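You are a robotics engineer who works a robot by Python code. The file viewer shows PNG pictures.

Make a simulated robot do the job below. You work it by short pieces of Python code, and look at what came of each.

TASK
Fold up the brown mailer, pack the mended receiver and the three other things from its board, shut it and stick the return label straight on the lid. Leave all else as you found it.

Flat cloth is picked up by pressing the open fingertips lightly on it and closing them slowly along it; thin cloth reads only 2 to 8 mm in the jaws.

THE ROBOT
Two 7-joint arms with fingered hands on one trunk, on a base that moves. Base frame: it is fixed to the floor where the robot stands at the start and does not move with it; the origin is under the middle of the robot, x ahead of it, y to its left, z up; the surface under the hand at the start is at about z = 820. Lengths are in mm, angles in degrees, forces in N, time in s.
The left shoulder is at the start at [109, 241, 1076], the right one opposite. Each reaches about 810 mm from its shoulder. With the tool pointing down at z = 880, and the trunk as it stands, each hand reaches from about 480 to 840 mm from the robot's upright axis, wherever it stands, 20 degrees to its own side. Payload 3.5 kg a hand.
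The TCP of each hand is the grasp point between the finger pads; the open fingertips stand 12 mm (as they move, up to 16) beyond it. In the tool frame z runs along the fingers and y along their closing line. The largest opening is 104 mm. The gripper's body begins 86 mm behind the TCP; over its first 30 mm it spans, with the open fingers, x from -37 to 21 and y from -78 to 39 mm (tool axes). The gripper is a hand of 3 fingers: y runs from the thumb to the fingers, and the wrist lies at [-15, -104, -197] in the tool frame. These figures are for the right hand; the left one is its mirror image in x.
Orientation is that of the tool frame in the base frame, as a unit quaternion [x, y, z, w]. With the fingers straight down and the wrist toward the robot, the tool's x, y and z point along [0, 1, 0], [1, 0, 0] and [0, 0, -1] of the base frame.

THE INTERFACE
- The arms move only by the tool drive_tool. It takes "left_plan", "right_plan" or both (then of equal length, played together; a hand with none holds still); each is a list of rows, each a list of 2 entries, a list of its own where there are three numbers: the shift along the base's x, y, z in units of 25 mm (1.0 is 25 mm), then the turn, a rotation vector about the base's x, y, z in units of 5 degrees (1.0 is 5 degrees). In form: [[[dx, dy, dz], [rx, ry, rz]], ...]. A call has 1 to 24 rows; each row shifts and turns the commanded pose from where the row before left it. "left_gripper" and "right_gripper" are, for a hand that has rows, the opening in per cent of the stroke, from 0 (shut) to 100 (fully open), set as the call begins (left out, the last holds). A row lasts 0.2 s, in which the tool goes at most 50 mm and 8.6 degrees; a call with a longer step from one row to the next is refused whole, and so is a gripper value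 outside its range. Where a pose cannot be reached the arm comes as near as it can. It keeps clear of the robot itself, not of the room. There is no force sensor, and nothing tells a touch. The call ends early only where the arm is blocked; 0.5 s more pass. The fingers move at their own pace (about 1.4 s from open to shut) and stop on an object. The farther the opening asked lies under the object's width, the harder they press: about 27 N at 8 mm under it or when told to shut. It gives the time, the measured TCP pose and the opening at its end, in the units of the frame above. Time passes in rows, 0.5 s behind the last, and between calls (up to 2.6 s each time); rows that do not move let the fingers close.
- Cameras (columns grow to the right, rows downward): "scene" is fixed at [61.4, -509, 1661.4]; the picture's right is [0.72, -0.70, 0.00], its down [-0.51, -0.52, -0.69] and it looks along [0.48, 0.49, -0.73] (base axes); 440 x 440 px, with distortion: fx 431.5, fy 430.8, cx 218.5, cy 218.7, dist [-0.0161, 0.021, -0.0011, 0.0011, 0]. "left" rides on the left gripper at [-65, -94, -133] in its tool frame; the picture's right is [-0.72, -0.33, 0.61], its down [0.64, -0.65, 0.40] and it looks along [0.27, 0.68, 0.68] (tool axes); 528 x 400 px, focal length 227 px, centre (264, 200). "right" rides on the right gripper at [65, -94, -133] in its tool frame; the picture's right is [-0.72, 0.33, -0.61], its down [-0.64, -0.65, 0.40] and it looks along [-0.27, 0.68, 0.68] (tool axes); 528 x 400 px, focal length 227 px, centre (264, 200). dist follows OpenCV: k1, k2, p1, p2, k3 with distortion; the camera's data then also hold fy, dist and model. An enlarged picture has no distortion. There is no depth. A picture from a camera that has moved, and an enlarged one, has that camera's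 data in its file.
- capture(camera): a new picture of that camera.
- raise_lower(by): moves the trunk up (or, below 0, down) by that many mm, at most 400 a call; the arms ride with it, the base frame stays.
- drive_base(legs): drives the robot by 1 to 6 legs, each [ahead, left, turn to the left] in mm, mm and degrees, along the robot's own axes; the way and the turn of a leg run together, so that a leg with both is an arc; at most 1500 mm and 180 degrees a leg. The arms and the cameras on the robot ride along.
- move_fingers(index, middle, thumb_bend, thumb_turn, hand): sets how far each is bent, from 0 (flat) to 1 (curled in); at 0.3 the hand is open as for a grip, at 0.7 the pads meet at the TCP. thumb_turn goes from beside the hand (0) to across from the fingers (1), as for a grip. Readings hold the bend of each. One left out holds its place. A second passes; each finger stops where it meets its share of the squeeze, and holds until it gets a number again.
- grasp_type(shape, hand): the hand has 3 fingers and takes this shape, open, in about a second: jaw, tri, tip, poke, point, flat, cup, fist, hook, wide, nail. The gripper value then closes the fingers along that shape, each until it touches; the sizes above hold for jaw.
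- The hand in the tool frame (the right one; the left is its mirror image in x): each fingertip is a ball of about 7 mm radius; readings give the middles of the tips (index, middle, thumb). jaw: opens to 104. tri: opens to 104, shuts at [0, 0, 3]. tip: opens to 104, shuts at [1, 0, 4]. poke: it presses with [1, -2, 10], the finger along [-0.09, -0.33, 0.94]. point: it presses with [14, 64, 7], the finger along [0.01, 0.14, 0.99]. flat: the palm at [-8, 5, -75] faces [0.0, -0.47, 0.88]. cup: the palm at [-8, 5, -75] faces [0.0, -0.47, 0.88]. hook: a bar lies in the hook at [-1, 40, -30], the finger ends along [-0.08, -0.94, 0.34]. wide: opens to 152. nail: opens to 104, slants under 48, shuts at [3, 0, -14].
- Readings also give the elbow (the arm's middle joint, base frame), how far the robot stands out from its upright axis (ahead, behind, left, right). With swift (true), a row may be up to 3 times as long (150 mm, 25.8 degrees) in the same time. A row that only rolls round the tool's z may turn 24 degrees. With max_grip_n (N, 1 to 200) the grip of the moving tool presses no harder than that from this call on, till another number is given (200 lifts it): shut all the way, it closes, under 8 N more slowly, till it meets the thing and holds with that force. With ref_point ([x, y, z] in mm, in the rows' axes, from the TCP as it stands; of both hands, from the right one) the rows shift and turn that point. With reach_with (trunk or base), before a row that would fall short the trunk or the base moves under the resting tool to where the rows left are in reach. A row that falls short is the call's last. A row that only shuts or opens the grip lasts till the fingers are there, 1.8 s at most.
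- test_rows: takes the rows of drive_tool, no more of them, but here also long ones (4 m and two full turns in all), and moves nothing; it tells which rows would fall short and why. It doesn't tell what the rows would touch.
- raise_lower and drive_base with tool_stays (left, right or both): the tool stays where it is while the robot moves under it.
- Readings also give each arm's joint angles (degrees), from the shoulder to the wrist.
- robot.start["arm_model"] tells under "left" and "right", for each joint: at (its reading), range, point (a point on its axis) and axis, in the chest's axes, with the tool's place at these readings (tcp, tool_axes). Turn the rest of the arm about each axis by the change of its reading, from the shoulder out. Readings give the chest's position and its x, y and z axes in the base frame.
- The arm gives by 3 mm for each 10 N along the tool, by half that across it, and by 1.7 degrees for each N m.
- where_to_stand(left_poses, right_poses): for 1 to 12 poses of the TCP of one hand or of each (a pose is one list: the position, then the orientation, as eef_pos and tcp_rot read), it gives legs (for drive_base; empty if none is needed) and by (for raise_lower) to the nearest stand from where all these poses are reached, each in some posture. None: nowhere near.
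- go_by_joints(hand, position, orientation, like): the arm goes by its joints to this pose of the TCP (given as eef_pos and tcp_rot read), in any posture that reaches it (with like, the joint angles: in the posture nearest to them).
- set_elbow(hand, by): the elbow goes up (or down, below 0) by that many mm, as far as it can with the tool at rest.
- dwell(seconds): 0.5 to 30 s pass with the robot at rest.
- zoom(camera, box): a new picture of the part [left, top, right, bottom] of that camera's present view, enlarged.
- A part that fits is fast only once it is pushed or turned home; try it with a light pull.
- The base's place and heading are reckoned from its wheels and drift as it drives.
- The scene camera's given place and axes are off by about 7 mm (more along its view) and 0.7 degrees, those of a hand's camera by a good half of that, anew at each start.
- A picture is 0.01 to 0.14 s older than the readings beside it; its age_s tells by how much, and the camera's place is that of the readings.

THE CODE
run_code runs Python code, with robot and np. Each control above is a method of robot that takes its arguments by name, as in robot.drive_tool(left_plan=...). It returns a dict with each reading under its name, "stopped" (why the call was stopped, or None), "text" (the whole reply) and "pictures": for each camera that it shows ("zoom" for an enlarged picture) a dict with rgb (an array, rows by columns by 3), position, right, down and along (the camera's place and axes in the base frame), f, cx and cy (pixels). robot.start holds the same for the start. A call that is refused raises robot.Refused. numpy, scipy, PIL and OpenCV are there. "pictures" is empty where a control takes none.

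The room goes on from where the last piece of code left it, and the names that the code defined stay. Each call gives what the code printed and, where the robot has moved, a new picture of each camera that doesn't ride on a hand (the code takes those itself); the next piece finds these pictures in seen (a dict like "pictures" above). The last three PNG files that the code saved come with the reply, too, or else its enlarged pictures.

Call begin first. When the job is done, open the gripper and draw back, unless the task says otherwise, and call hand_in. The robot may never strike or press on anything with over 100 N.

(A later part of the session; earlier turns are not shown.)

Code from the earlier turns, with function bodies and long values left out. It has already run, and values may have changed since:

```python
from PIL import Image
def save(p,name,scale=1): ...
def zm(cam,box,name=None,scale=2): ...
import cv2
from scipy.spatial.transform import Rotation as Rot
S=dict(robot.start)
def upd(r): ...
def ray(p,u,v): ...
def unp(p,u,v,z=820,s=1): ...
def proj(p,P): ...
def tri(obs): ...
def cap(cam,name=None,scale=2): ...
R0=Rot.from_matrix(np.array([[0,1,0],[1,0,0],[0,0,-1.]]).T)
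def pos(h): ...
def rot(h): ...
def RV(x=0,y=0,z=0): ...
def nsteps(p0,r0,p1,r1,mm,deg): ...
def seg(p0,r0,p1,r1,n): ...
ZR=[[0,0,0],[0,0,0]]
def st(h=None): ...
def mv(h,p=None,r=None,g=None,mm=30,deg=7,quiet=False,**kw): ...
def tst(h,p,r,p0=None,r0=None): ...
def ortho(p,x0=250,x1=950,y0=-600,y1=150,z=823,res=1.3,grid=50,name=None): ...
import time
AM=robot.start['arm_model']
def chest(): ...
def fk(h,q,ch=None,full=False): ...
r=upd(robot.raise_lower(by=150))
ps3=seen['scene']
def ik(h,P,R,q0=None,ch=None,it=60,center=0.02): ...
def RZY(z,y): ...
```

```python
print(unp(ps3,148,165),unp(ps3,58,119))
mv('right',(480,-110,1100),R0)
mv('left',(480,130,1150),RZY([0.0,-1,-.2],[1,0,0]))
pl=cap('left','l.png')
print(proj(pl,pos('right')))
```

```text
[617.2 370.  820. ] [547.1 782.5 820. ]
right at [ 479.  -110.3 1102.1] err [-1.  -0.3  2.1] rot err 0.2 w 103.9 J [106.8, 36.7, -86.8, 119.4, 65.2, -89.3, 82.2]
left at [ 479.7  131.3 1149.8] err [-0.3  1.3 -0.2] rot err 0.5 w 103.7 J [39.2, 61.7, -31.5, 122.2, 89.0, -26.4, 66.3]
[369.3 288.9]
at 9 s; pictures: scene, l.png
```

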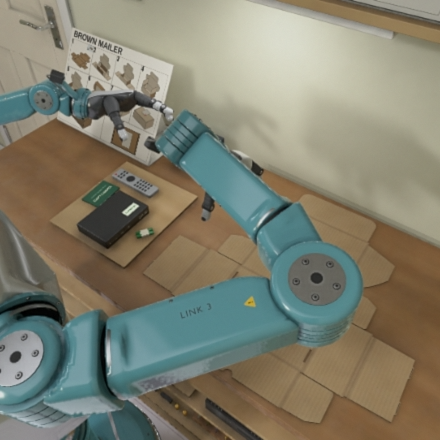

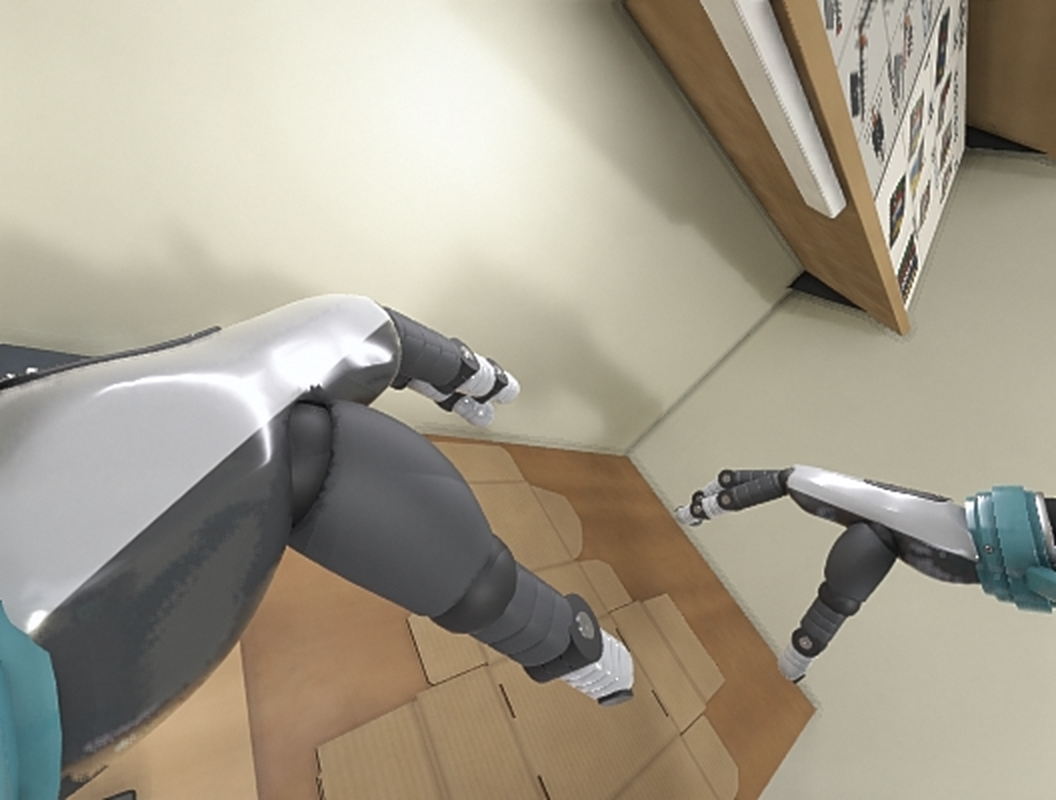

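```python
print('table right edge',unp(pl,630,455,820,2),unp(pl,810,708,820,2),unp(pl,750,790,820,2))
def planeview(p,O,U,V,u0,u1,v0,v1,res=2,grid=20):
    W=int((u1-u0)*res);H=int((v1-v0)*res)
    uu,vv=np.meshgrid(u0+np.arange(W)/res,v1-np.arange(H)/res)
    P=np.array(O)+uu[...,None]*np.array(U)+vv[...,None]*np.array(V)
    uv=proj(p,P).astype(np.float32);uv[(P-np.array(p['position']))@np.array(p['along'])<10]=-100
    im=cv2.remap(np.ascontiguousarray(p['rgb']).astype(np.uint8),uv[...,0],uv[...,1],cv2.INTER_CUBIC)
    if grid:
        ov=im.copy()
        us=range(int(np.ceil(u0/grid))*grid,int(u1)+1,grid);vs=range(int(np.ceil(v0/grid))*grid,int(v1)+1,grid)
        for u in us: c=int(round((u-u0)*res));cv2.line(ov,(c,0),(c,H),(0,255,255),1)
        for v in vs: r=int(round((v1-v)*res));cv2.line(ov,(0,r),(W,r),(0,255,255),1)
        im=cv2.addWeighted(im,0.75,ov,0.25,0)
        for u in us: cv2.putText(im,str(u),(int((u-u0)*res)+1,10),0,0.35,(255,0,0),1)
        for v in vs: cv2.putText(im,str(v),(0,int((v1-v)*res)-1),0,0.35,(255,0,0),1)
    return im
def prof(label,res=2):
    M=rot('right').as_matrix();p=zm('left',[310,200,528,365])
    im=planeview(p,pos('right'),M[:,1],-M[:,2],-130,120,-30,200,res)
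    cv2.putText(im,label,(250,30),0,0.7,(0,0,255),2);print(label,S['right_fingertips'],S['right_bend'],S['right_grip_width']);return im
ims=[prof('jaw')]
for sh in ['poke','point','flat','hook','wide','tip','nail']:
    upd(robot.grasp_type(shape=sh,hand='right'));ims.append(prof(sh))
def tile(ims,n,name):
    while len(ims)%n: ims=ims+[np.zeros_like(ims[0])]
    Image.fromarray(np.vstack([np.hstack(ims[i:i+n]) for i in range(0,len(ims),n)])).save(name)
tile(ims[:4],2,'a.png');tile(ims[4:],2,'b.png')
def grip(h,g,n=2,**kw):
    r=upd(robot.drive_tool(**{h+'_plan':[ZR]*n,h+'_gripper':g},**kw))
    if r['stopped']:print('STOPPED',r['stopped'])
    return r
ims=[]
for g in [60,45,25,0]:
    grip('right',g);ims.append(prof('nail%d'%g))
tile(ims,2,'c.png')
```

```text
table right edge [1016.3 -707.7  820. ] [ 418.5 -762.1  820. ] [ 366.  -448.3  820. ]
jaw [[5.4, 58.4, 2.9], [-10.0, 59.0, 3.8], [-0.1, -58.6, 2.3]] [0.3, 0.3, 0.3, 0.97] 103.9
poke [[0.6, 6.1, 5.0], [-9.2, -3.1, -41.0], [12.0, 0.7, -37.0]] [0.66, 0.89, 1.0, 0.92] 0.1
point [[12.8, 59.8, 2.1], [-8.5, -8.8, -52.0], [17.7, 33.3, -26.3]] [0.28, 0.96, 0.96, 0.6] 0.1
flat [[12.1, 94.0, -21.9], [-10.6, 97.5, -10.9], [43.2, 54.3, -47.2]] [0.01, 0.06, 0.33, 0.21] 0.1
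hook [[8.2, 34.0, -16.6], [-10.6, 37.8, -8.2], [46.4, 51.2, -43.8]] [0.59, 0.51, 0.75, 0.15] 40.1
wide [[6.7, 80.2, -12.9], [-10.7, 79.7, -11.3], [6.7, -78.1, -10.1]] [0.16, 0.18, 0.01, 0.79] 127.6
tip [[0.3, 59.6, 1.9], [-9.4, -2.5, -44.4], [1.9, -60.1, 1.3]] [0.3, 0.92, 0.35, 0.98] 91.6
nail [[0.3, 59.6, 1.9], [-9.5, -4.1, -46.6], [-0.2, -60.2, 1.1]] [0.31, 0.93, 0.2, 0.97] 95.3
nail60 [[0.0, 38.3, -4.1], [-9.5, -4.1, -46.6], [0.8, -39.1, -3.5]] [0.49, 0.93, 0.38, 1.0] 62.4
nail45 [[1.3, 29.8, -14.0], [-9.5, -4.1, -46.6], [1.2, -29.5, -14.7]] [0.62, 0.93, 0.4, 1.0] 45.2
nail25 [[2.0, 19.8, -14.3], [-9.5, -4.1, -46.6], [2.0, -21.0, -15.0]] [0.71, 0.93, 0.5, 1.0] 26.0
nail0 [[4.6, 3.2, -13.4], [-8.3, -4.7, -49.0], [3.0, -6.5, -15.2]] [0.76, 0.93, 0.5, 1.0] 0.0
at 24 s; pictures: scene, a.png, b.png, c.png
```

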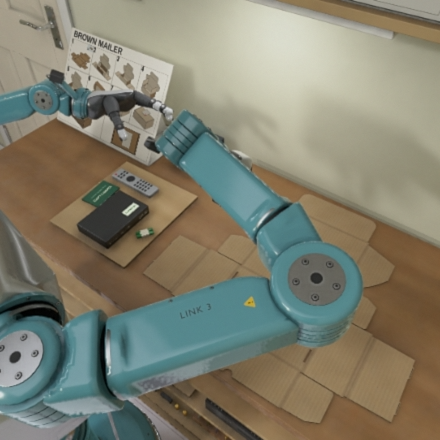

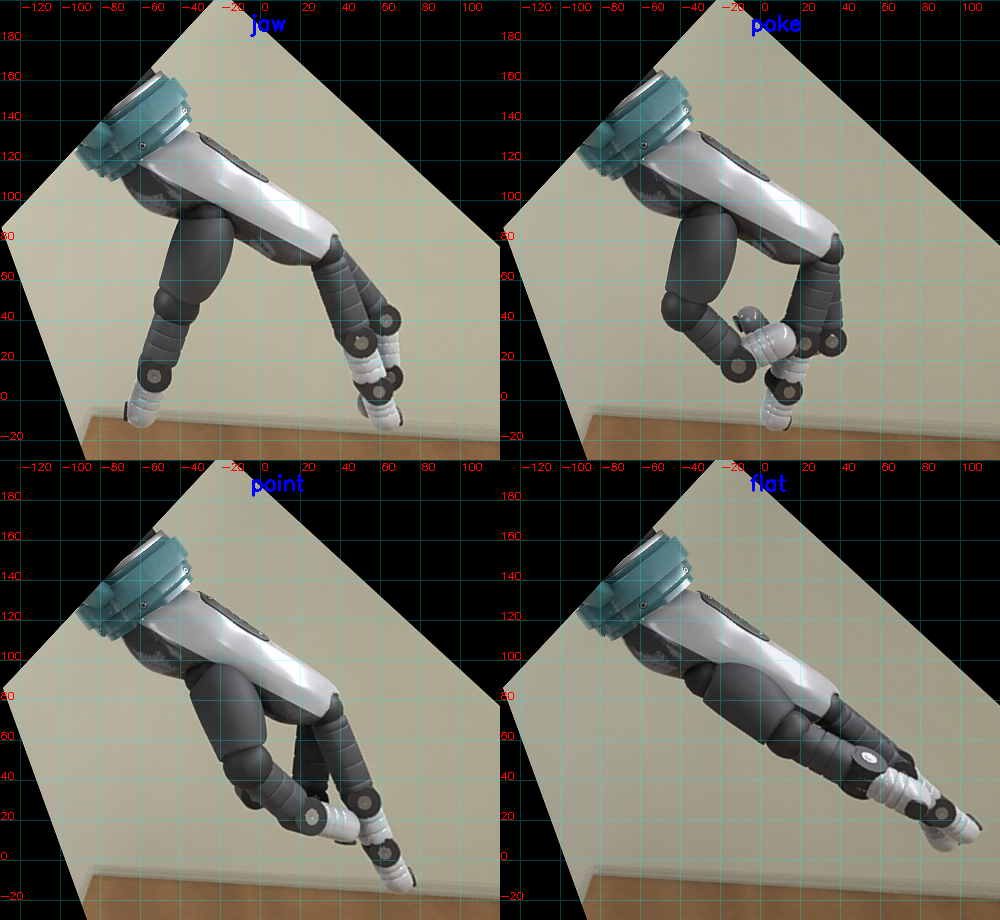

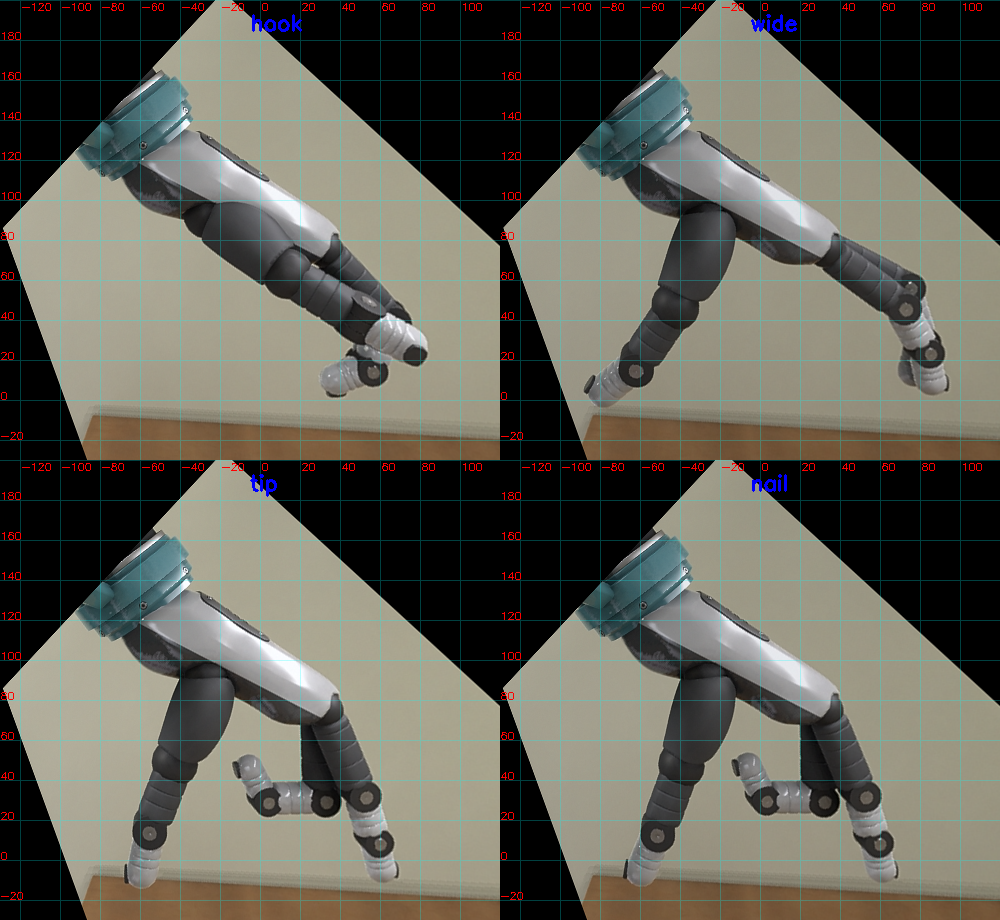

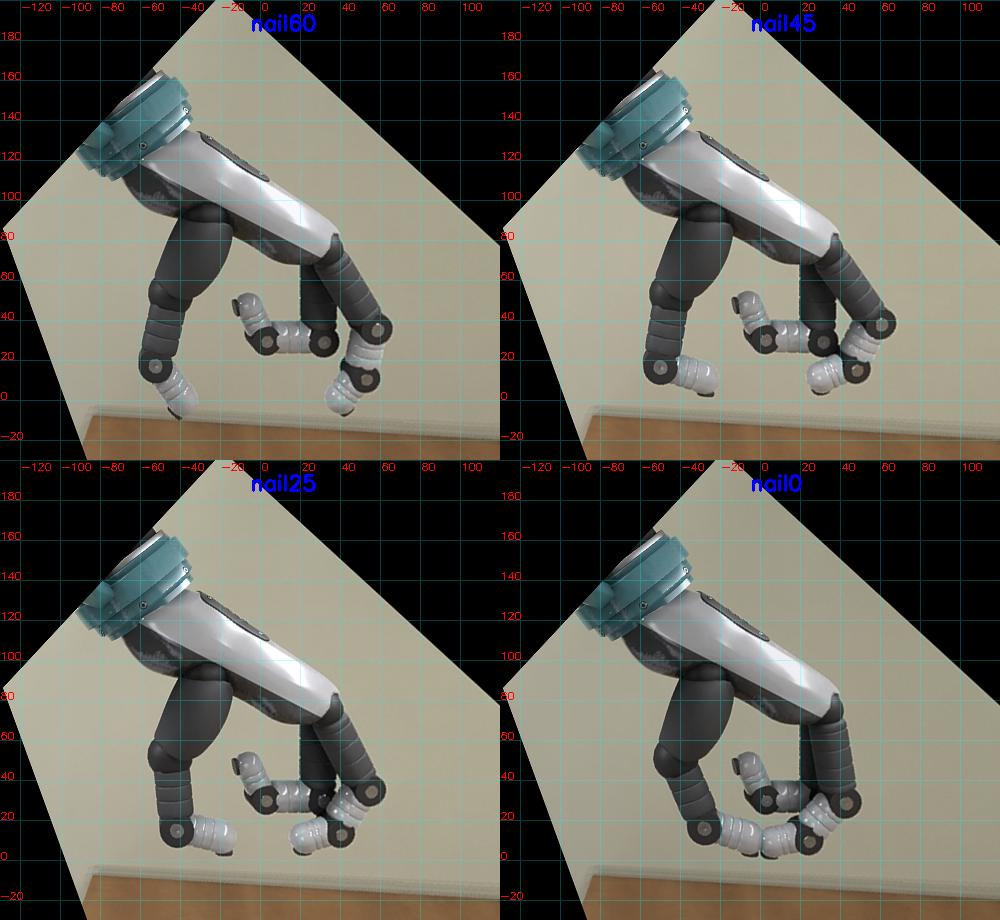

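```python
upd(robot.grasp_type(shape='jaw',hand='right'))
print(S['right_elbow'])
r=upd(robot.drive_base(legs=[[-30,0,0],[0,-205,0],[0,0,9]]));print(r['text'])
pl=cap('left','l.png');pr=cap('right','r.png')
```

```text
[317.6, -396.1, 1270.7]
time_s: 28.2
left_eef_pos: [423.9, -5.5, 1149.5]
left_tcp_rot: [0.505, 0.587, -0.411, 0.481]
left_grip_width: 103.7
left_shape: jaw
left_bend: [0.3, 0.3, 0.3, 0.97]
left_fingertips: [[-5.8, 57.6, 2.7], [10.5, 58.4, 3.3], [0.3, -58.6, 1.7]]
left_joint angles: [38.8, 61.7, -31.4, 122.2, 89.1, -26.0, 66.0]
left_elbow: [56.4, 311.4, 1105.9]
right_eef_pos: [459.5, -244.9, 1102.8]
right_tcp_rot: [0.65, 0.76, 0.0, 0.001]
right_grip_width: 97.4
right_shape: jaw
right_bend: [0.31, 0.3, 0.34, 0.98]
right_fingertips: [[5.8, 56.4, 3.8], [-11.2, 58.7, 4.5], [0.2, -60.2, 1.5]]
right_joint angles: [106.8, 36.6, -86.8, 119.2, 65.2, -89.3, 82.1]
right_elbow: [338.6, -553.8, 1271.7]
trunk travel left (down, up): [-321.0, 433.0]
robot x, y, heading: [-26.4, -206.8, 8.7]
stands out: [556.0, 240.0, 576.0, 458.0]
chest position: [8.2, -203.2, 1227.4]
chest axes: [[0.982, 0.1528, -0.111], [-0.1537, 0.9881, 0.0003], [0.1098, 0.0168, 0.9938]]
at 29 s; pictures: scene, l.png, r.png
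```

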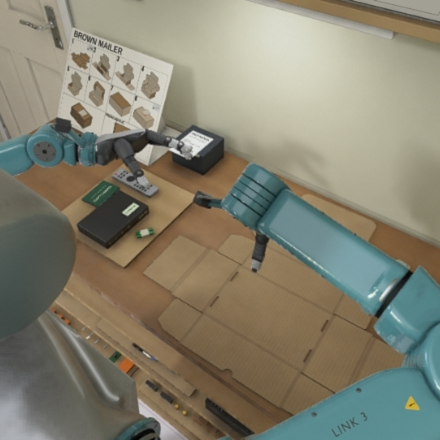

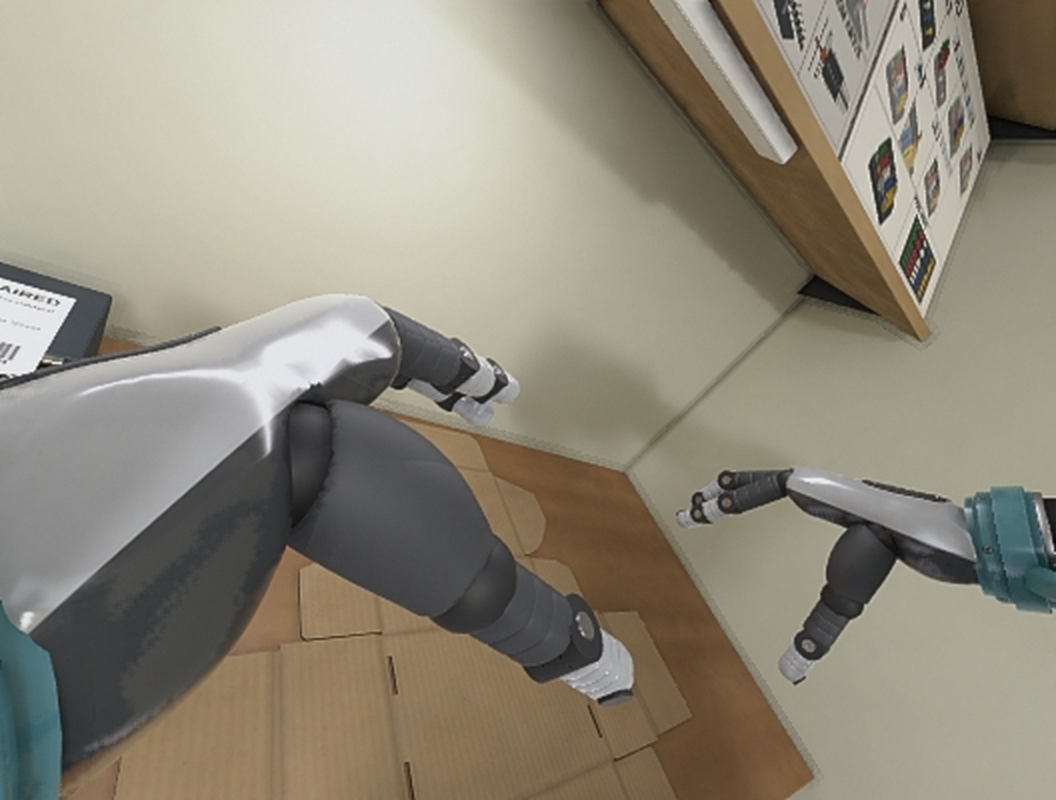

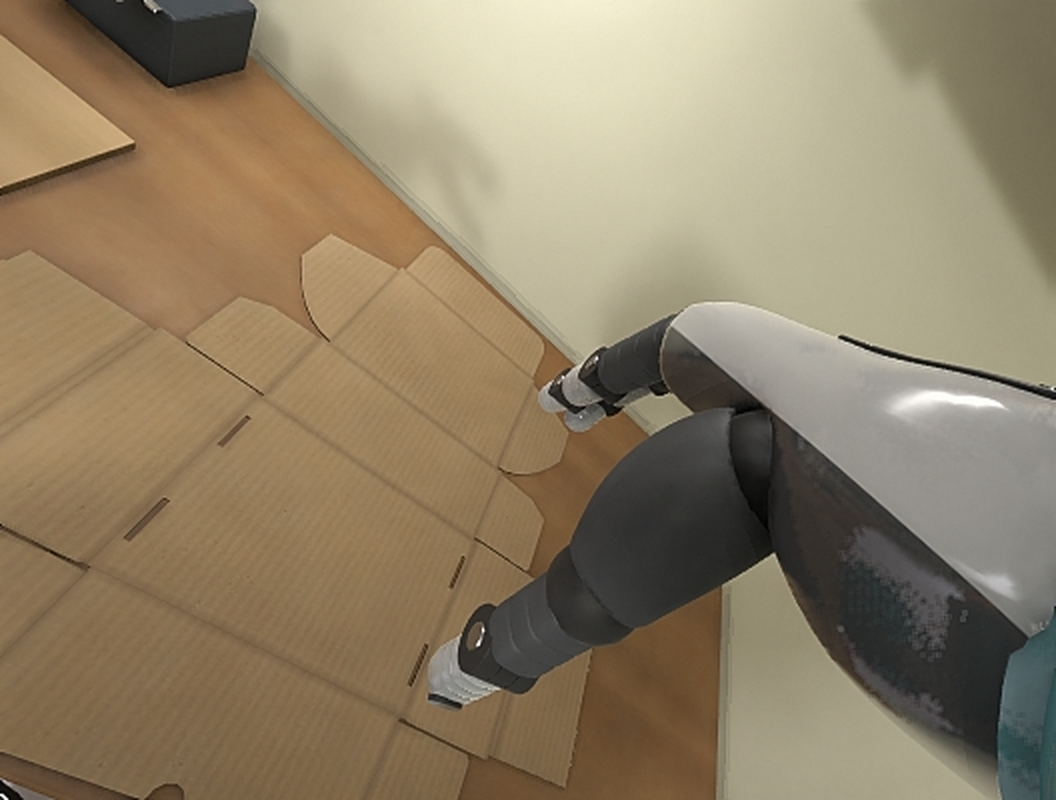

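```python
BX=dict(c=np.array([488.,-229.]),yaw=11.5,z=0.)
def Bm(): return RV(z=BX['yaw'])
def B(a,b,z): return Bm().apply([a,b,0])+np.array([BX['c'][0],BX['c'][1],z+BX['z']])
def toB(P): return Bm().inv().apply(np.asarray(P,float)-np.array([BX['c'][0],BX['c'][1],BX['z']]))
def RB(yaw=0,pitch=0,roll=0):
    # pitch>0: fingers swing toward tool +y (forward); roll about tool y
    return Bm()*RV(z=yaw)*RV(y=-pitch)*RV(x=roll)*R0
def hires(cam,n=2):
    W,H=(440,440) if cam=='scene' else (528,400)
    out=None
    for i in range(n):
        for j in range(n):
            box=[max(0,j*W/n-6),max(0,i*H/n-6),min(W,(j+1)*W/n+6),min(H,(i+1)*H/n+6)]
            p=robot.zoom(camera=cam,box=[int(x) for x in box])['pictures']['zoom']
            if out is None:
                f0=431.5 if cam=='scene' else 226.9
                out=dict(p);out['f']=f0*n;out['cx']=W*n/2;out['cy']=H*n/2;out['rgb']=np.zeros((H*n,W*n,3),np.uint8);out['cam']=cam
            s=out['f']/p['f'];A=np.array([[s,0,out['cx']-s*p['cx']],[0,s,out['cy']-s*p['cy']]])
            w=cv2.warpAffine(np.ascontiguousarray(p['rgb']).astype(np.uint8),A,(W*n,H*n),flags=cv2.INTER_CUBIC,borderMode=cv2.BORDER_REPLICATE)
            out['rgb'][i*H:(i+1)*H,j*W:(j+1)*W]=w[i*H:(i+1)*H,j*W:(j+1)*W]
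    return out
views=[]
t=time.time()
mv('left',B(-30,330,1080),RB(0))
views.append(hires('left'));views.append(hires('right'));views.append(hires('scene',3));print(time.time()-t)
for P,R in [(B(-60,-120,1000),RB(0,-10)),(B(-20,-150,1020),RB(45,0)),(B(40,-60,980),RB(-25,0)),(B(-100,-150,960),RB(10,20)),(B(-60,-260,1000),RB(70,10))]:
    q=ik('right',P,R);print(q[:4],q[4][3])
for P,R in [(B(-60,120,1000),RB(0,-10)),(B(-20,150,1020),RB(-45,0)),(B(40,60,980),RB(25,0)),(B(-100,150,960),RB(-10,20)),(B(-60,260,1000),RB(-70,10))]:
    q=ik('left',P,R);print(q[:4],q[4][3])
save(views[0],'l.png');save(views[2],'a.png')
```

```text
left at [ 391.3   88.6 1081.5] err [-1.5  0.2  1.5] rot err 0.3 w 103.7 J [74.7, 54.5, -52.9, 129.1, 56.4, -98.5, 63.7]
19.609721183776855
(array([ 93.4,  57.9, -89.1, 122.9,  63.4, -77.3,  65.2]), np.float64(2.5421149729252077e-13), np.float64(1.464201436245056e-14), 21.106308491970267) [ 283.9 -646.4 1216.1]
(array([ 89.8,  65.2, -83.2, 107.3,  91.8, -54.8,  -7. ]), np.float64(0.0), np.float64(2.3510777448746847e-14), 36.6844256918163) [ 254.9 -672.8 1211. ]
(array([ 93.3,  33.2, -95.1, 102.5,  49. , -86.4,  95.2]), np.float64(5.684341886080802e-14), np.float64(1.22772112041475e-14), 28.589781587742735) [ 350.9 -535.5 1208.3]
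(array([ 69.4,  82. , -93.4, 143.1,   4.2, -50.6,  81.5]), np.float64(1.2710574864626038e-13), np.float64(8.308327182472498e-15), 0.9033738392973873) [ 171.5 -718.9 1191.7]
(array([ 78.8,  75.8, -77.4,  87.8, 130.4, -65.8, -72.7]), np.float64(1.6077746776921858e-13), np.float64(3.653105255486243e-14), 33.62216354302538) [ 206.  -704.3 1200.6]
(array([ 90.3,  18.3, -86. , 110.1,  58.2, -95.3,  91.9]), np.float64(3.1934924115609293e-13), np.float64(2.5066108373298037e-14), 19.671197423208625) [ 270.8  149.7 1195.8]
(array([ 77. ,  32.9, -68.1, 111.9,  59.3, -74.2,  31.8]), np.float64(1.1718571004216928e-13), np.float64(1.0693566538040949e-14), 32.12053693624682) [ 221.9  217.3 1146.4]
(array([  84.8,   -4.1,  -83.8,   72.8,   40.3, -100.7,   99. ]), np.float64(1.4210854715202004e-13), np.float64(1.456928312417705e-14), 14.276655264392488) [ 288.3   33.3 1168.2]
(array([  55.1,   26.8,  -82.2,  136.9,   -3.8, -103.2,   77.7]), np.float64(2.2424350501722045e-13), np.float64(5.4711567702390766e-14), 7.0514267895257206) [ 185.7  180.3 1042.2]
(array([ 60.3,  60. , -56.1, 118.5,  89.4, -54.3, -18.7]), np.float64(1.302446348448666e-13), np.float64(2.4044298464004706e-14), 25.493040948478054) [  98.5  307.1 1137.3]
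at 36 s; pictures: scene, l.png, a.png
```

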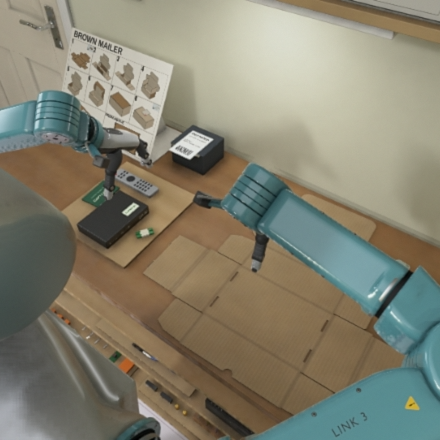

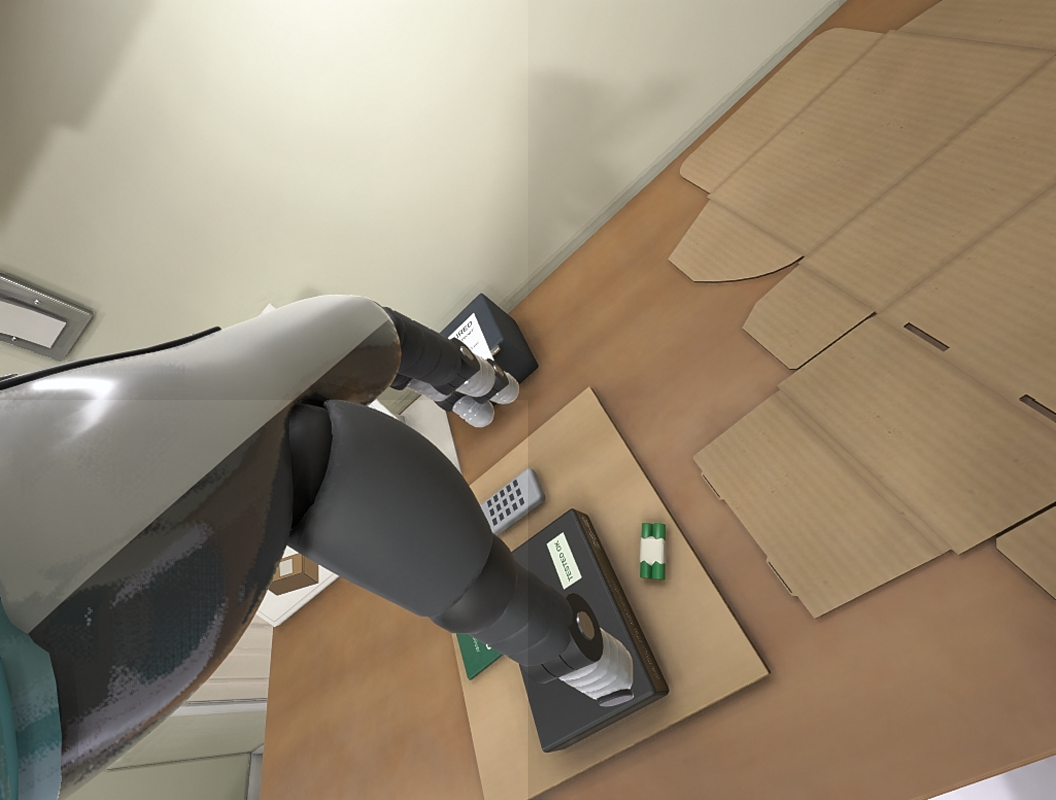

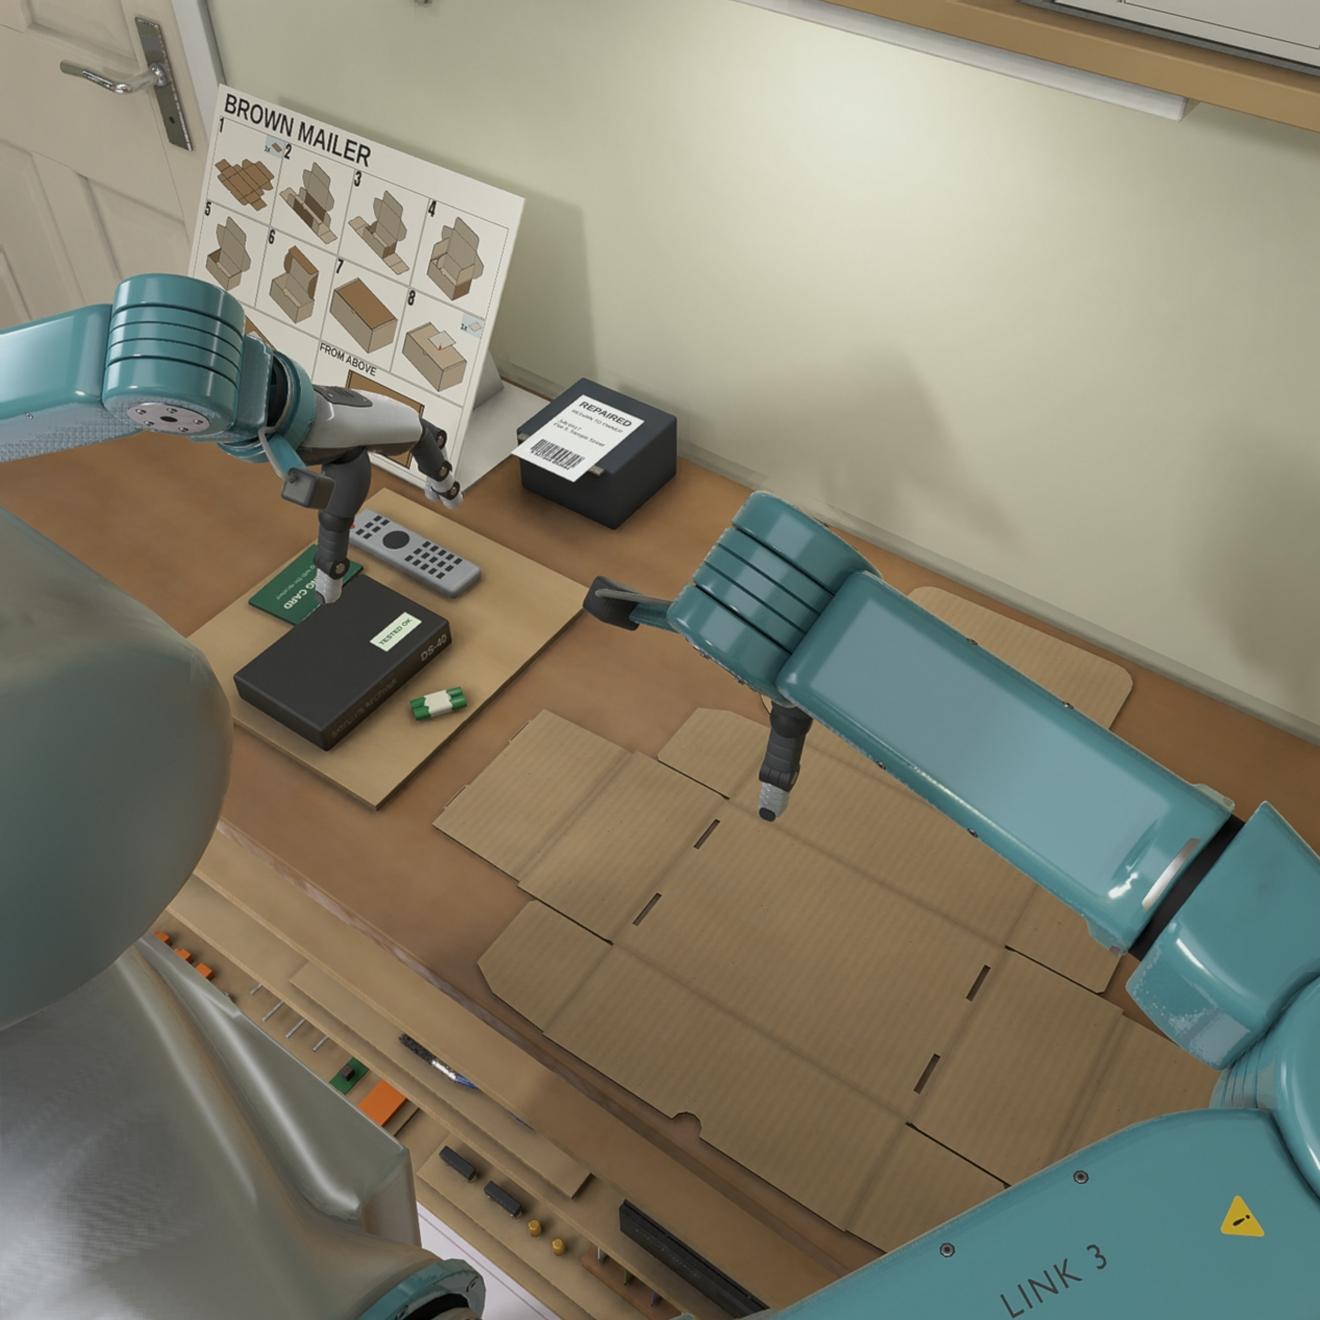

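```python
print(unp(pr,724,590,820,2),unp(pr,718,798,820,2),unp(pr,732,590,820,2),'L',unp(pl,628,470,820,2),unp(pl,812,775,820,2),unp(pl,820,778,820,2))
for P,R in [(B(-40,-100,1000),RB(0,-10)),(B(0,-100,1020),RB(45,0)),(B(40,-40,980),RB(-25,0)),(B(-40,-60,940),RB(10,10))]:
    mv('right',P,R);print('elbow',S['right_elbow']);views.append(hires('right'))
save(views[-1],'r.png');save(views[-3],'a.png')
```

```text
[ 837.7 -729.   820. ] [ 580.5 -769.9  820. ] [ 852.4 -747.6  820. ] L [1014.  -714.8  820. ] [ 407.6 -780.   820. ] [ 403.2 -799.   820. ]
right at [ 469.9 -334.3  999.5] err [ 1.2  0.7 -0.5] rot err 0.3 w 97.4 J [95.9, 52.2, -92.3, 118.1, 63.7, -76.3, 67.0]
elbow [304.9, -627.1, 1225.9]
right at [ 508.7 -326.8 1020.1] err [0.8 0.2 0.1] rot err 0.3 w 97.4 J [93.7, 56.7, -88.3, 105.1, 88.2, -53.0, 0.6]
elbow [291.7, -642.5, 1218.0]
right at [ 532.6 -259.4  981. ] err [-2.6  0.8  1. ] rot err 0.5 w 97.4 J [90.6, 29.8, -91.7, 101.4, 47.6, -90.2, 95.7]
elbow [354.4, -520.6, 1197.8]
right at [ 460.4 -296.9  940.1] err [-0.4 -1.1  0.1] rot err 0.3 w 97.4 J [84.9, 53.5, -101.1, 128.5, 24.3, -63.9, 80.7]
elbow [294.0, -630.4, 1180.7]
at 48 s; pictures: scene, r.png, a.png
```

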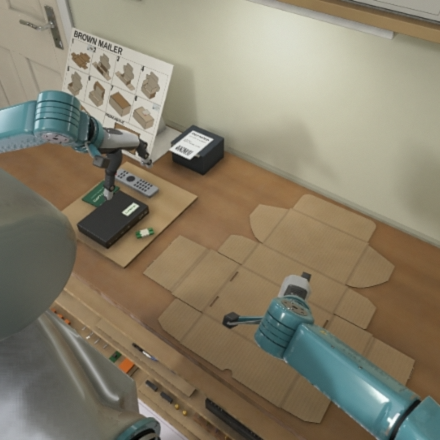

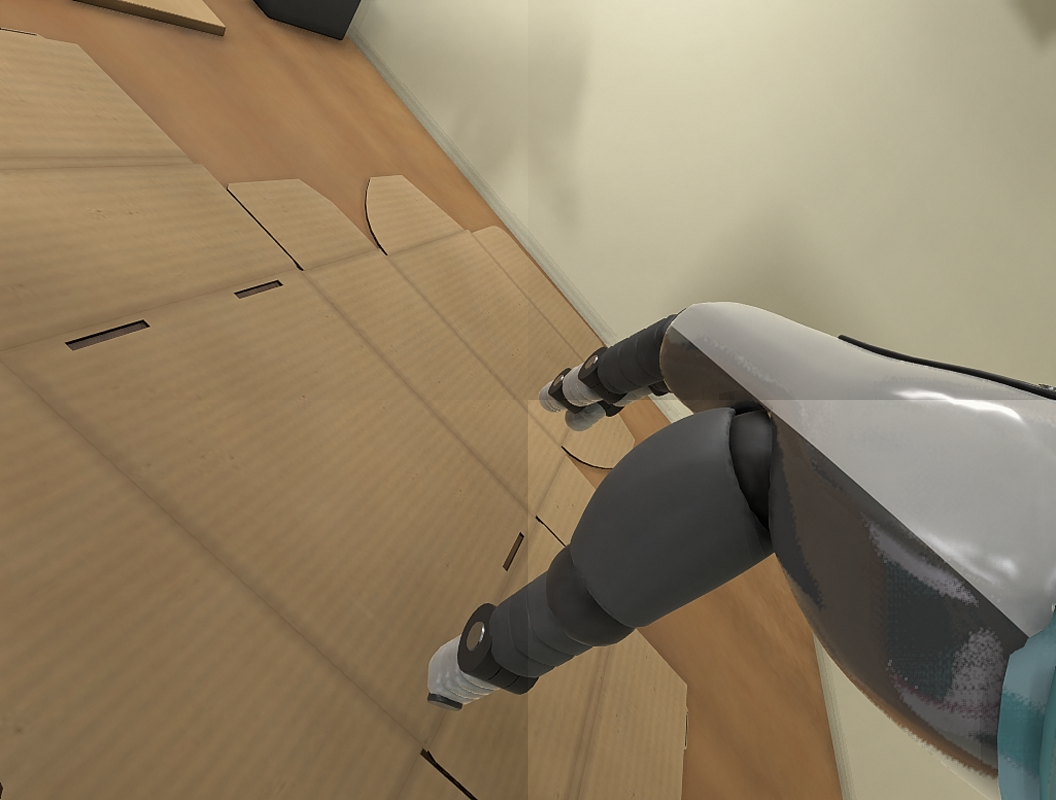

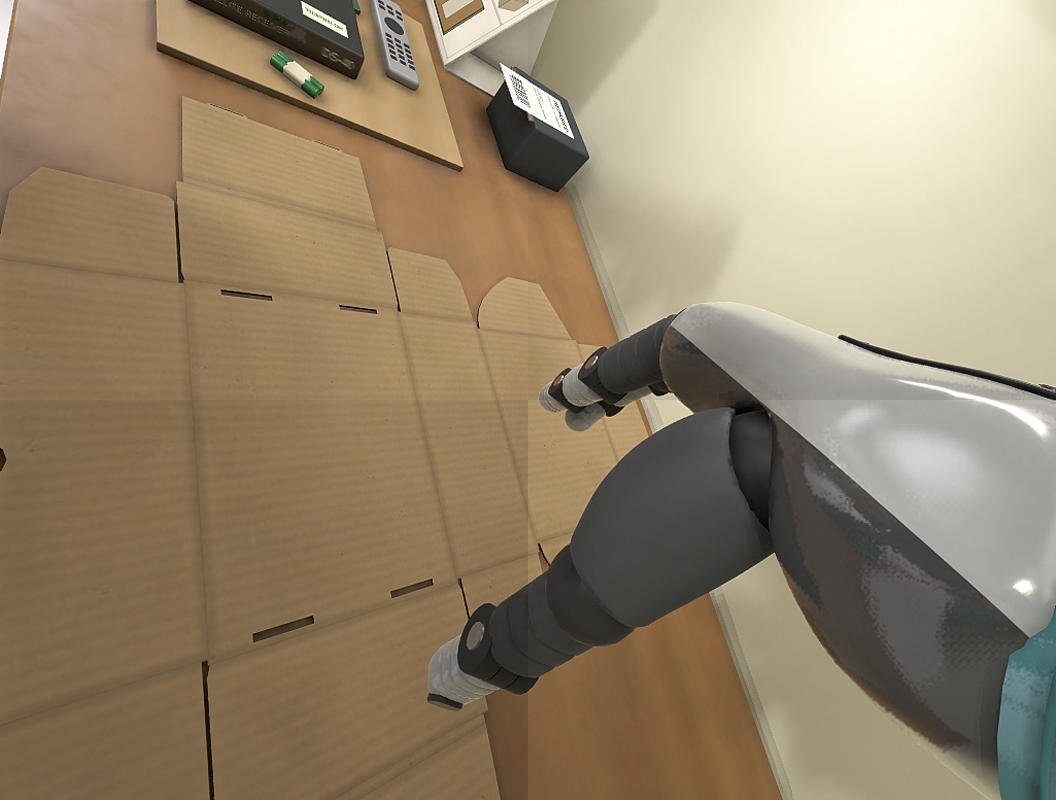

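```python
mv('right',B(0,-330,1020),RB(10,0));print(S['right_elbow'])
for P,R in [(B(-40,120,1000),RB(0,-5)),(B(0,100,1020),RB(-45,0)),(B(20,100,980),RB(20,5)),(B(-40,60,940),RB(-10,10)),(B(-20,0,1000),RB(-70,10))]:
    mv('left',P,R);views.append(hires('left'))
save(views[-1],'l.png')
import pickle;pickle.dump(views,open('views.pkl','wb'))
```

```text
right at [ 555.7 -552.7 1019.3] err [ 1.9 -0.3 -0.7] rot err 0.4 w 97.4 J [104.2, 77.1, -101.0, 95.5, 87.5, -49.7, 7.0]
[203.4, -706.3, 1232.4]
left at [ 425.9 -120.4  999.8] err [ 1.  -1.  -0.2] rot err 0.3 w 103.7 J [77.8, 16.0, -74.0, 109.5, 43.0, -104.3, 83.1]
left at [ 467.9 -130.6 1018.6] err [-0.2  0.4 -1.4] rot err 0.1 w 103.7 J [80.0, 23.6, -71.4, 102.2, 57.9, -73.0, 32.5]
left at [ 488.  -126.   980.1] err [0.3 1.  0.1] rot err 0.1 w 103.7 J [74.9, 5.0, -76.3, 92.3, 25.7, -108.6, 93.1]
left at [ 436.  -177.2  940.5] err [-0.8  1.   0.5] rot err 0.2 w 103.7 J [71.7, 11.1, -87.1, 108.9, 19.2, -93.0, 84.8]
left at [ 468.8 -234.2  999.5] err [ 0.4 -1.2 -0.5] rot err 0.2 w 103.7 J [86.7, 15.3, -86.9, 91.2, 72.2, -44.4, 11.6]
at 66 s; pictures: scene, l.png
```

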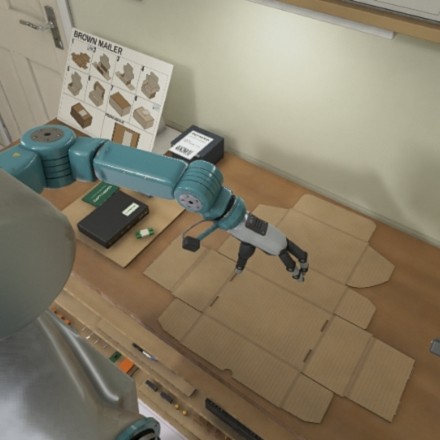

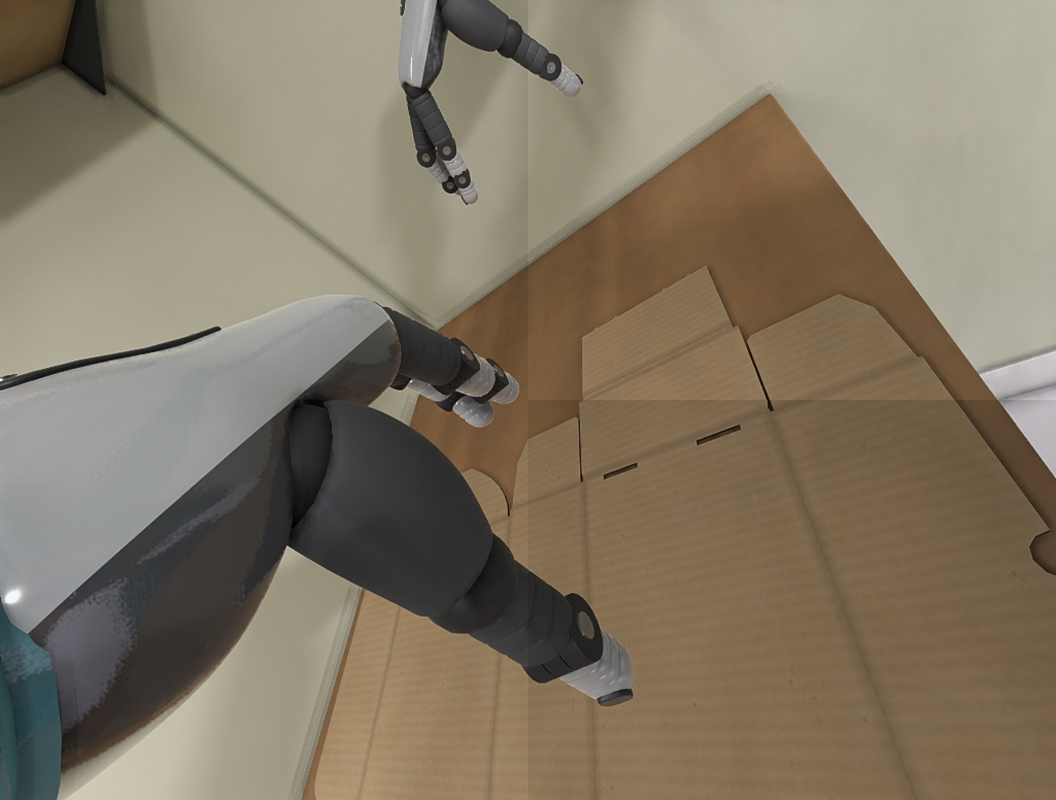

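```python
mv('left',B(-60,330,1050),RB(-20,0))
views.append(hires('left'))
sref=hires('scene',3);views.append(sref)
def boxview(p,z=822,a0=-200,a1=420,b0=-330,b1=330,res=2,grid=20):
    return planeview(p,B(0,0,z),Bm().apply([0,-1,0]),Bm().apply([1,0,0]),-b1,-b0,a0,a1,res,grid)
Image.fromarray(boxview(sref,grid=50)).save('a.png')
```

```text
left at [ 362.3   81.4 1049.4] err [-1.1 -1.  -0.6] rot err 0.3 w 103.7 J [91.8, 68.8, -79.9, 133.7, 64.8, -70.9, 51.3]
at 73 s; pictures: scene, a.png
```

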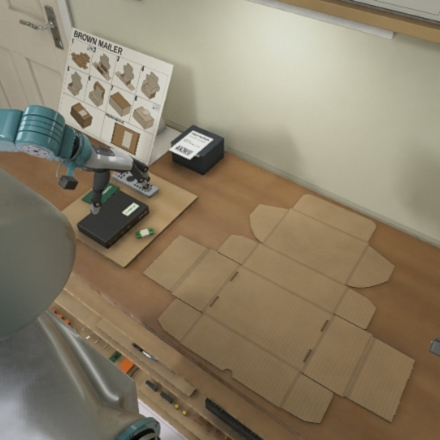

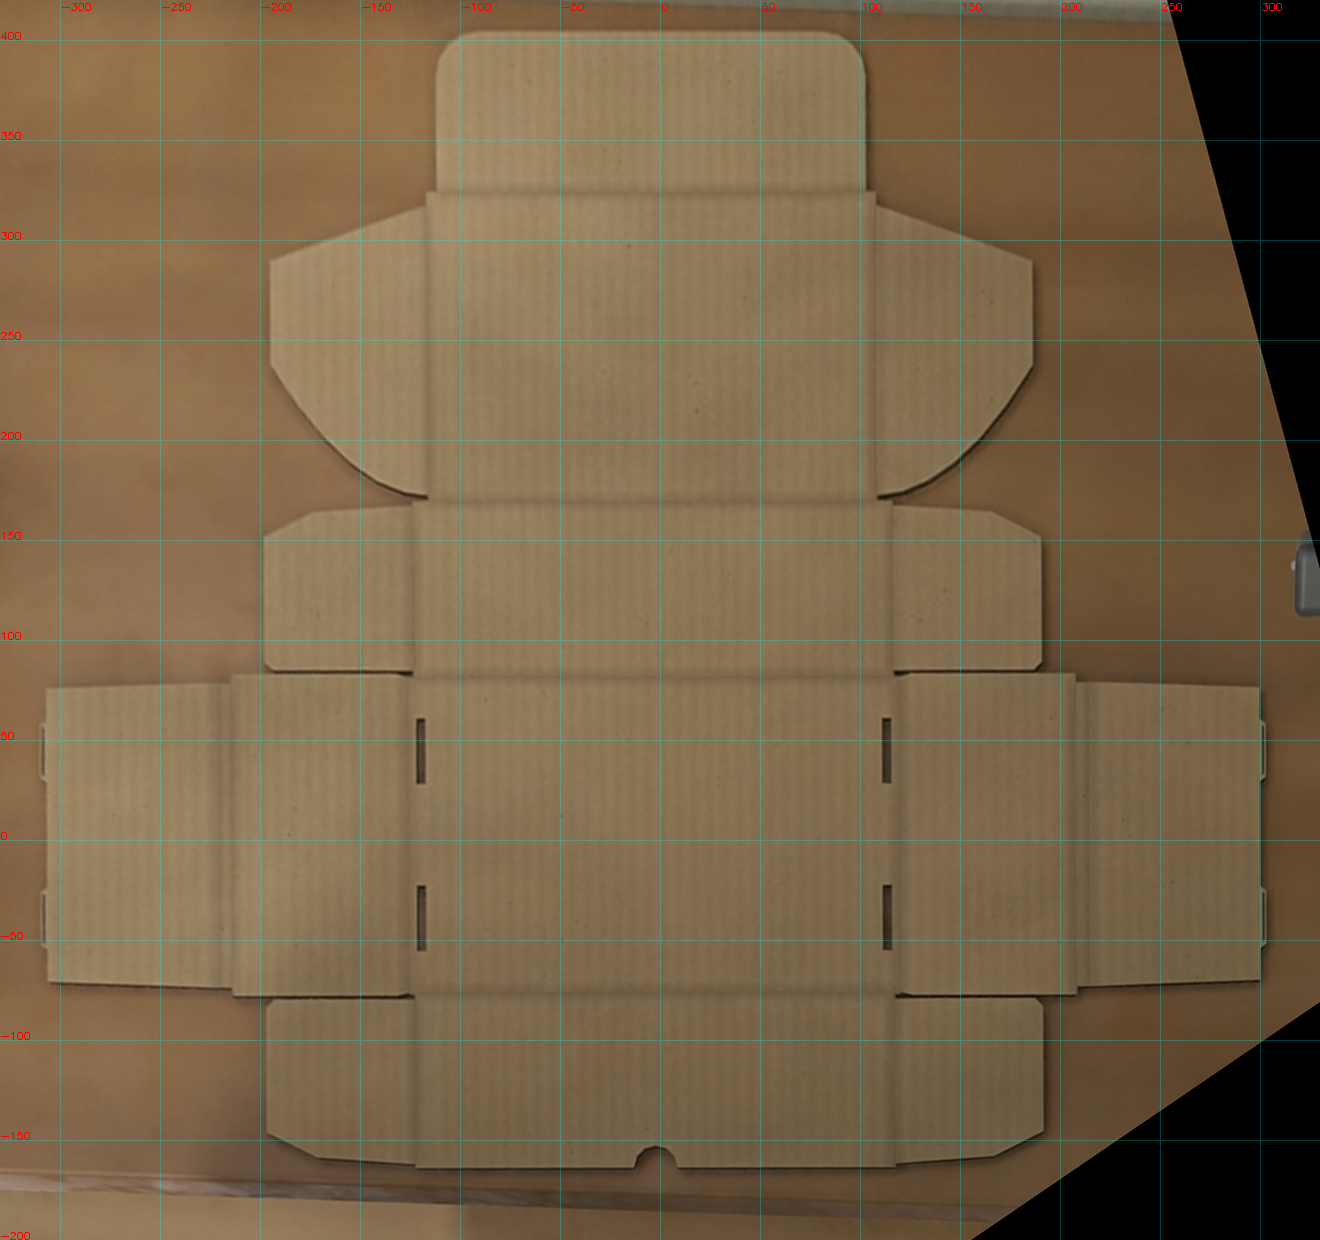

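```python
from scipy.optimize import least_squares
feat=[(45,119.5),(45,-113),(-39,119.5),(-39,-113),(-157,2),(-78,125),(-78,-118),(83,125),(83,-118),(171,118),(171,-110),(75,307),(-71,306),(77,-300),(-70,-300),(290,195),(290,-186),(152,198),(152,-191),(-146,196),(-146,-192),(-77,205),(-77,-200),(84,203),(84,-198),(320,116),(320,-106)]
def patch(p,a,b,hw,z=822,res=4):
    im=planeview(p,B(a,b,z),Bm().apply([0,-1,0]),Bm().apply([1,0,0]),-hw,hw,-hw,hw,res,0).astype(np.float32)
    g=np.log(im[...,1]+8);return cv2.GaussianBlur(g,(0,0),2.0)-cv2.GaussianBlur(g,(0,0),14)
obs=[]
for fi,(a,b) in enumerate(feat):
    hw=22 if fi<5 else 13
    T=patch(sref,a,b,hw)
    for vi,p in enumerate(views):
        uv=proj(p,B(a,b,822));H,W=p['rgb'].shape[:2]
        if not(25<uv[0]<W-25 and 25<uv[1]<H-25):continue
        I=patch(p,a,b,hw+12);m=cv2.matchTemplate(I,T,cv2.TM_CCOEFF_NORMED);_,mx,_,(x,y)=cv2.minMaxLoc(m)
        if mx>0.72 and 0<x<m.shape[1]-1 and 0<y<m.shape[0]-1:
            P=B(a-(y/4-12),b-(x/4-12),822);obs.append((fi,vi,proj(p,P),mx,np.linalg.norm(P-p['position'])))
print(len(obs),[sum(o[1]==v for o in obs) for v in range(len(views))])
CAL={c:np.zeros(6) for c in ['left','right','scene']}
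def fix(p,cam=None,cal=None):
    if p.get('fixed'): return p
    cam=cam or p['cam'];d=(cal or CAL)[cam];M=np.array([p['right'],p['down'],p['along']],float).T
    q=dict(p);q['position']=np.array(p['position'])+M@d[:3];M=M@cv2.Rodrigues(np.radians(d[3:6]))[0]
    q['right'],q['down'],q['along']=M.T;q['fixed']=True;q['cam']=cam;return q
def resid(x,ob):
    cal={'left':x[:6],'right':x[6:12],'scene':x[12:18]};X=x[18:].reshape(-1,3);fv=[fix(p,cal=cal) for p in views]
    r=[(proj(fv[vi],X[fi])-uv)*d/fv[vi]['f'] for fi,vi,uv,mx,d in ob]
    pri=np.r_[x[:3]/8,x[3:6]/1,x[6:9]/8,x[9:12]/1,x[12:15]/20,x[15:18]/2,(X-X0).ravel()/50]
    return np.r_[np.ravel(r),pri]
X0=np.array([B(a,b,822) for a,b in feat]);x=np.r_[np.zeros(18),X0.ravel()];ob=obs
for it in range(2):
    sol=least_squares(resid,x,args=(ob,),loss='soft_l1',f_scale=0.7);x=sol.x
    e=np.linalg.norm(resid(x,ob)[:2*len(ob)].reshape(-1,2),axis=1);print(np.median(e),e.max(),len(ob))
    ob=[o for o,ee in zip(ob,e) if ee<2]
print(np.round(x[:18].reshape(3,6),2).tolist())
X=x[18:].reshape(-1,3)
for fi in range(len(feat)): print(feat[fi],toB(X[fi]),sum(o[0]==fi for o in ob))
```

```text
157 [9, 16, 16, 7, 12, 4, 9, 12, 9, 8, 11, 6, 11, 27]
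0.365919136482641 1.5090857251924592 157
0.365919136482641 1.5090857251924592 157
[[1.42, -6.48, 2.98, -0.87, 0.18, -0.3], [-0.58, -4.71, 1.08, -0.3, -0.02, -0.34], [4.77, -2.68, -8.99, -0.34, 0.08, 0.05]]
(45, 119.5) [ 42.6 110.5 824. ] 12
(45, -113) [  42.8 -122.9  823.8] 7
(-39, 119.5) [-41.5 110.6 824.2] 9
(-39, -113) [ -41.7 -122.6  824.5] 6
(-157, 2) [-158.3   -6.   819.8] 2
(-78, 125) [-80.8 116.7 823.8] 8
(-78, -118) [ -80.8 -127.6  824.3] 5
(83, 125) [ 81.  116.  823.1] 13
(83, -118) [  81.4 -127.9  822.9] 6
(171, 118) [169.1 109.  823. ] 12
(171, -110) [ 170.3 -120.3  822.2] 4
(75, 307) [ 72.2 297.9 823.9] 7
(-71, 306) [-73.8 297.3 824.5] 6
(77, -300) [  75.7 -311.   822.7] 1
(-70, -300) [ -71.9 -310.8  822.6] 1
(290, 195) [287.6 185.7 823.4] 9
(290, -186) [ 289.8 -196.5  821.9] 1
(152, 198) [149.2 188.7 823.9] 9
(152, -191) [ 150.9 -201.4  822.4] 2
(-146, 196) [-148.8  187.3  824.6] 3
(-146, -192) [-148.5 -202.   823.7] 2
(-77, 205) [-79.6 196.3 824. ] 5
(-77, -200) [ -79.7 -210.   824. ] 4
(84, 203) [ 81.4 194.  823.8] 10
(84, -198) [  82.4 -208.4  822.9] 4
(320, 116) [319.2 106.7 822.5] 8
(320, -106) [ 320.2 -116.1  821.3] 1
at 73 s; pictures: none, as the robot has not moved
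```

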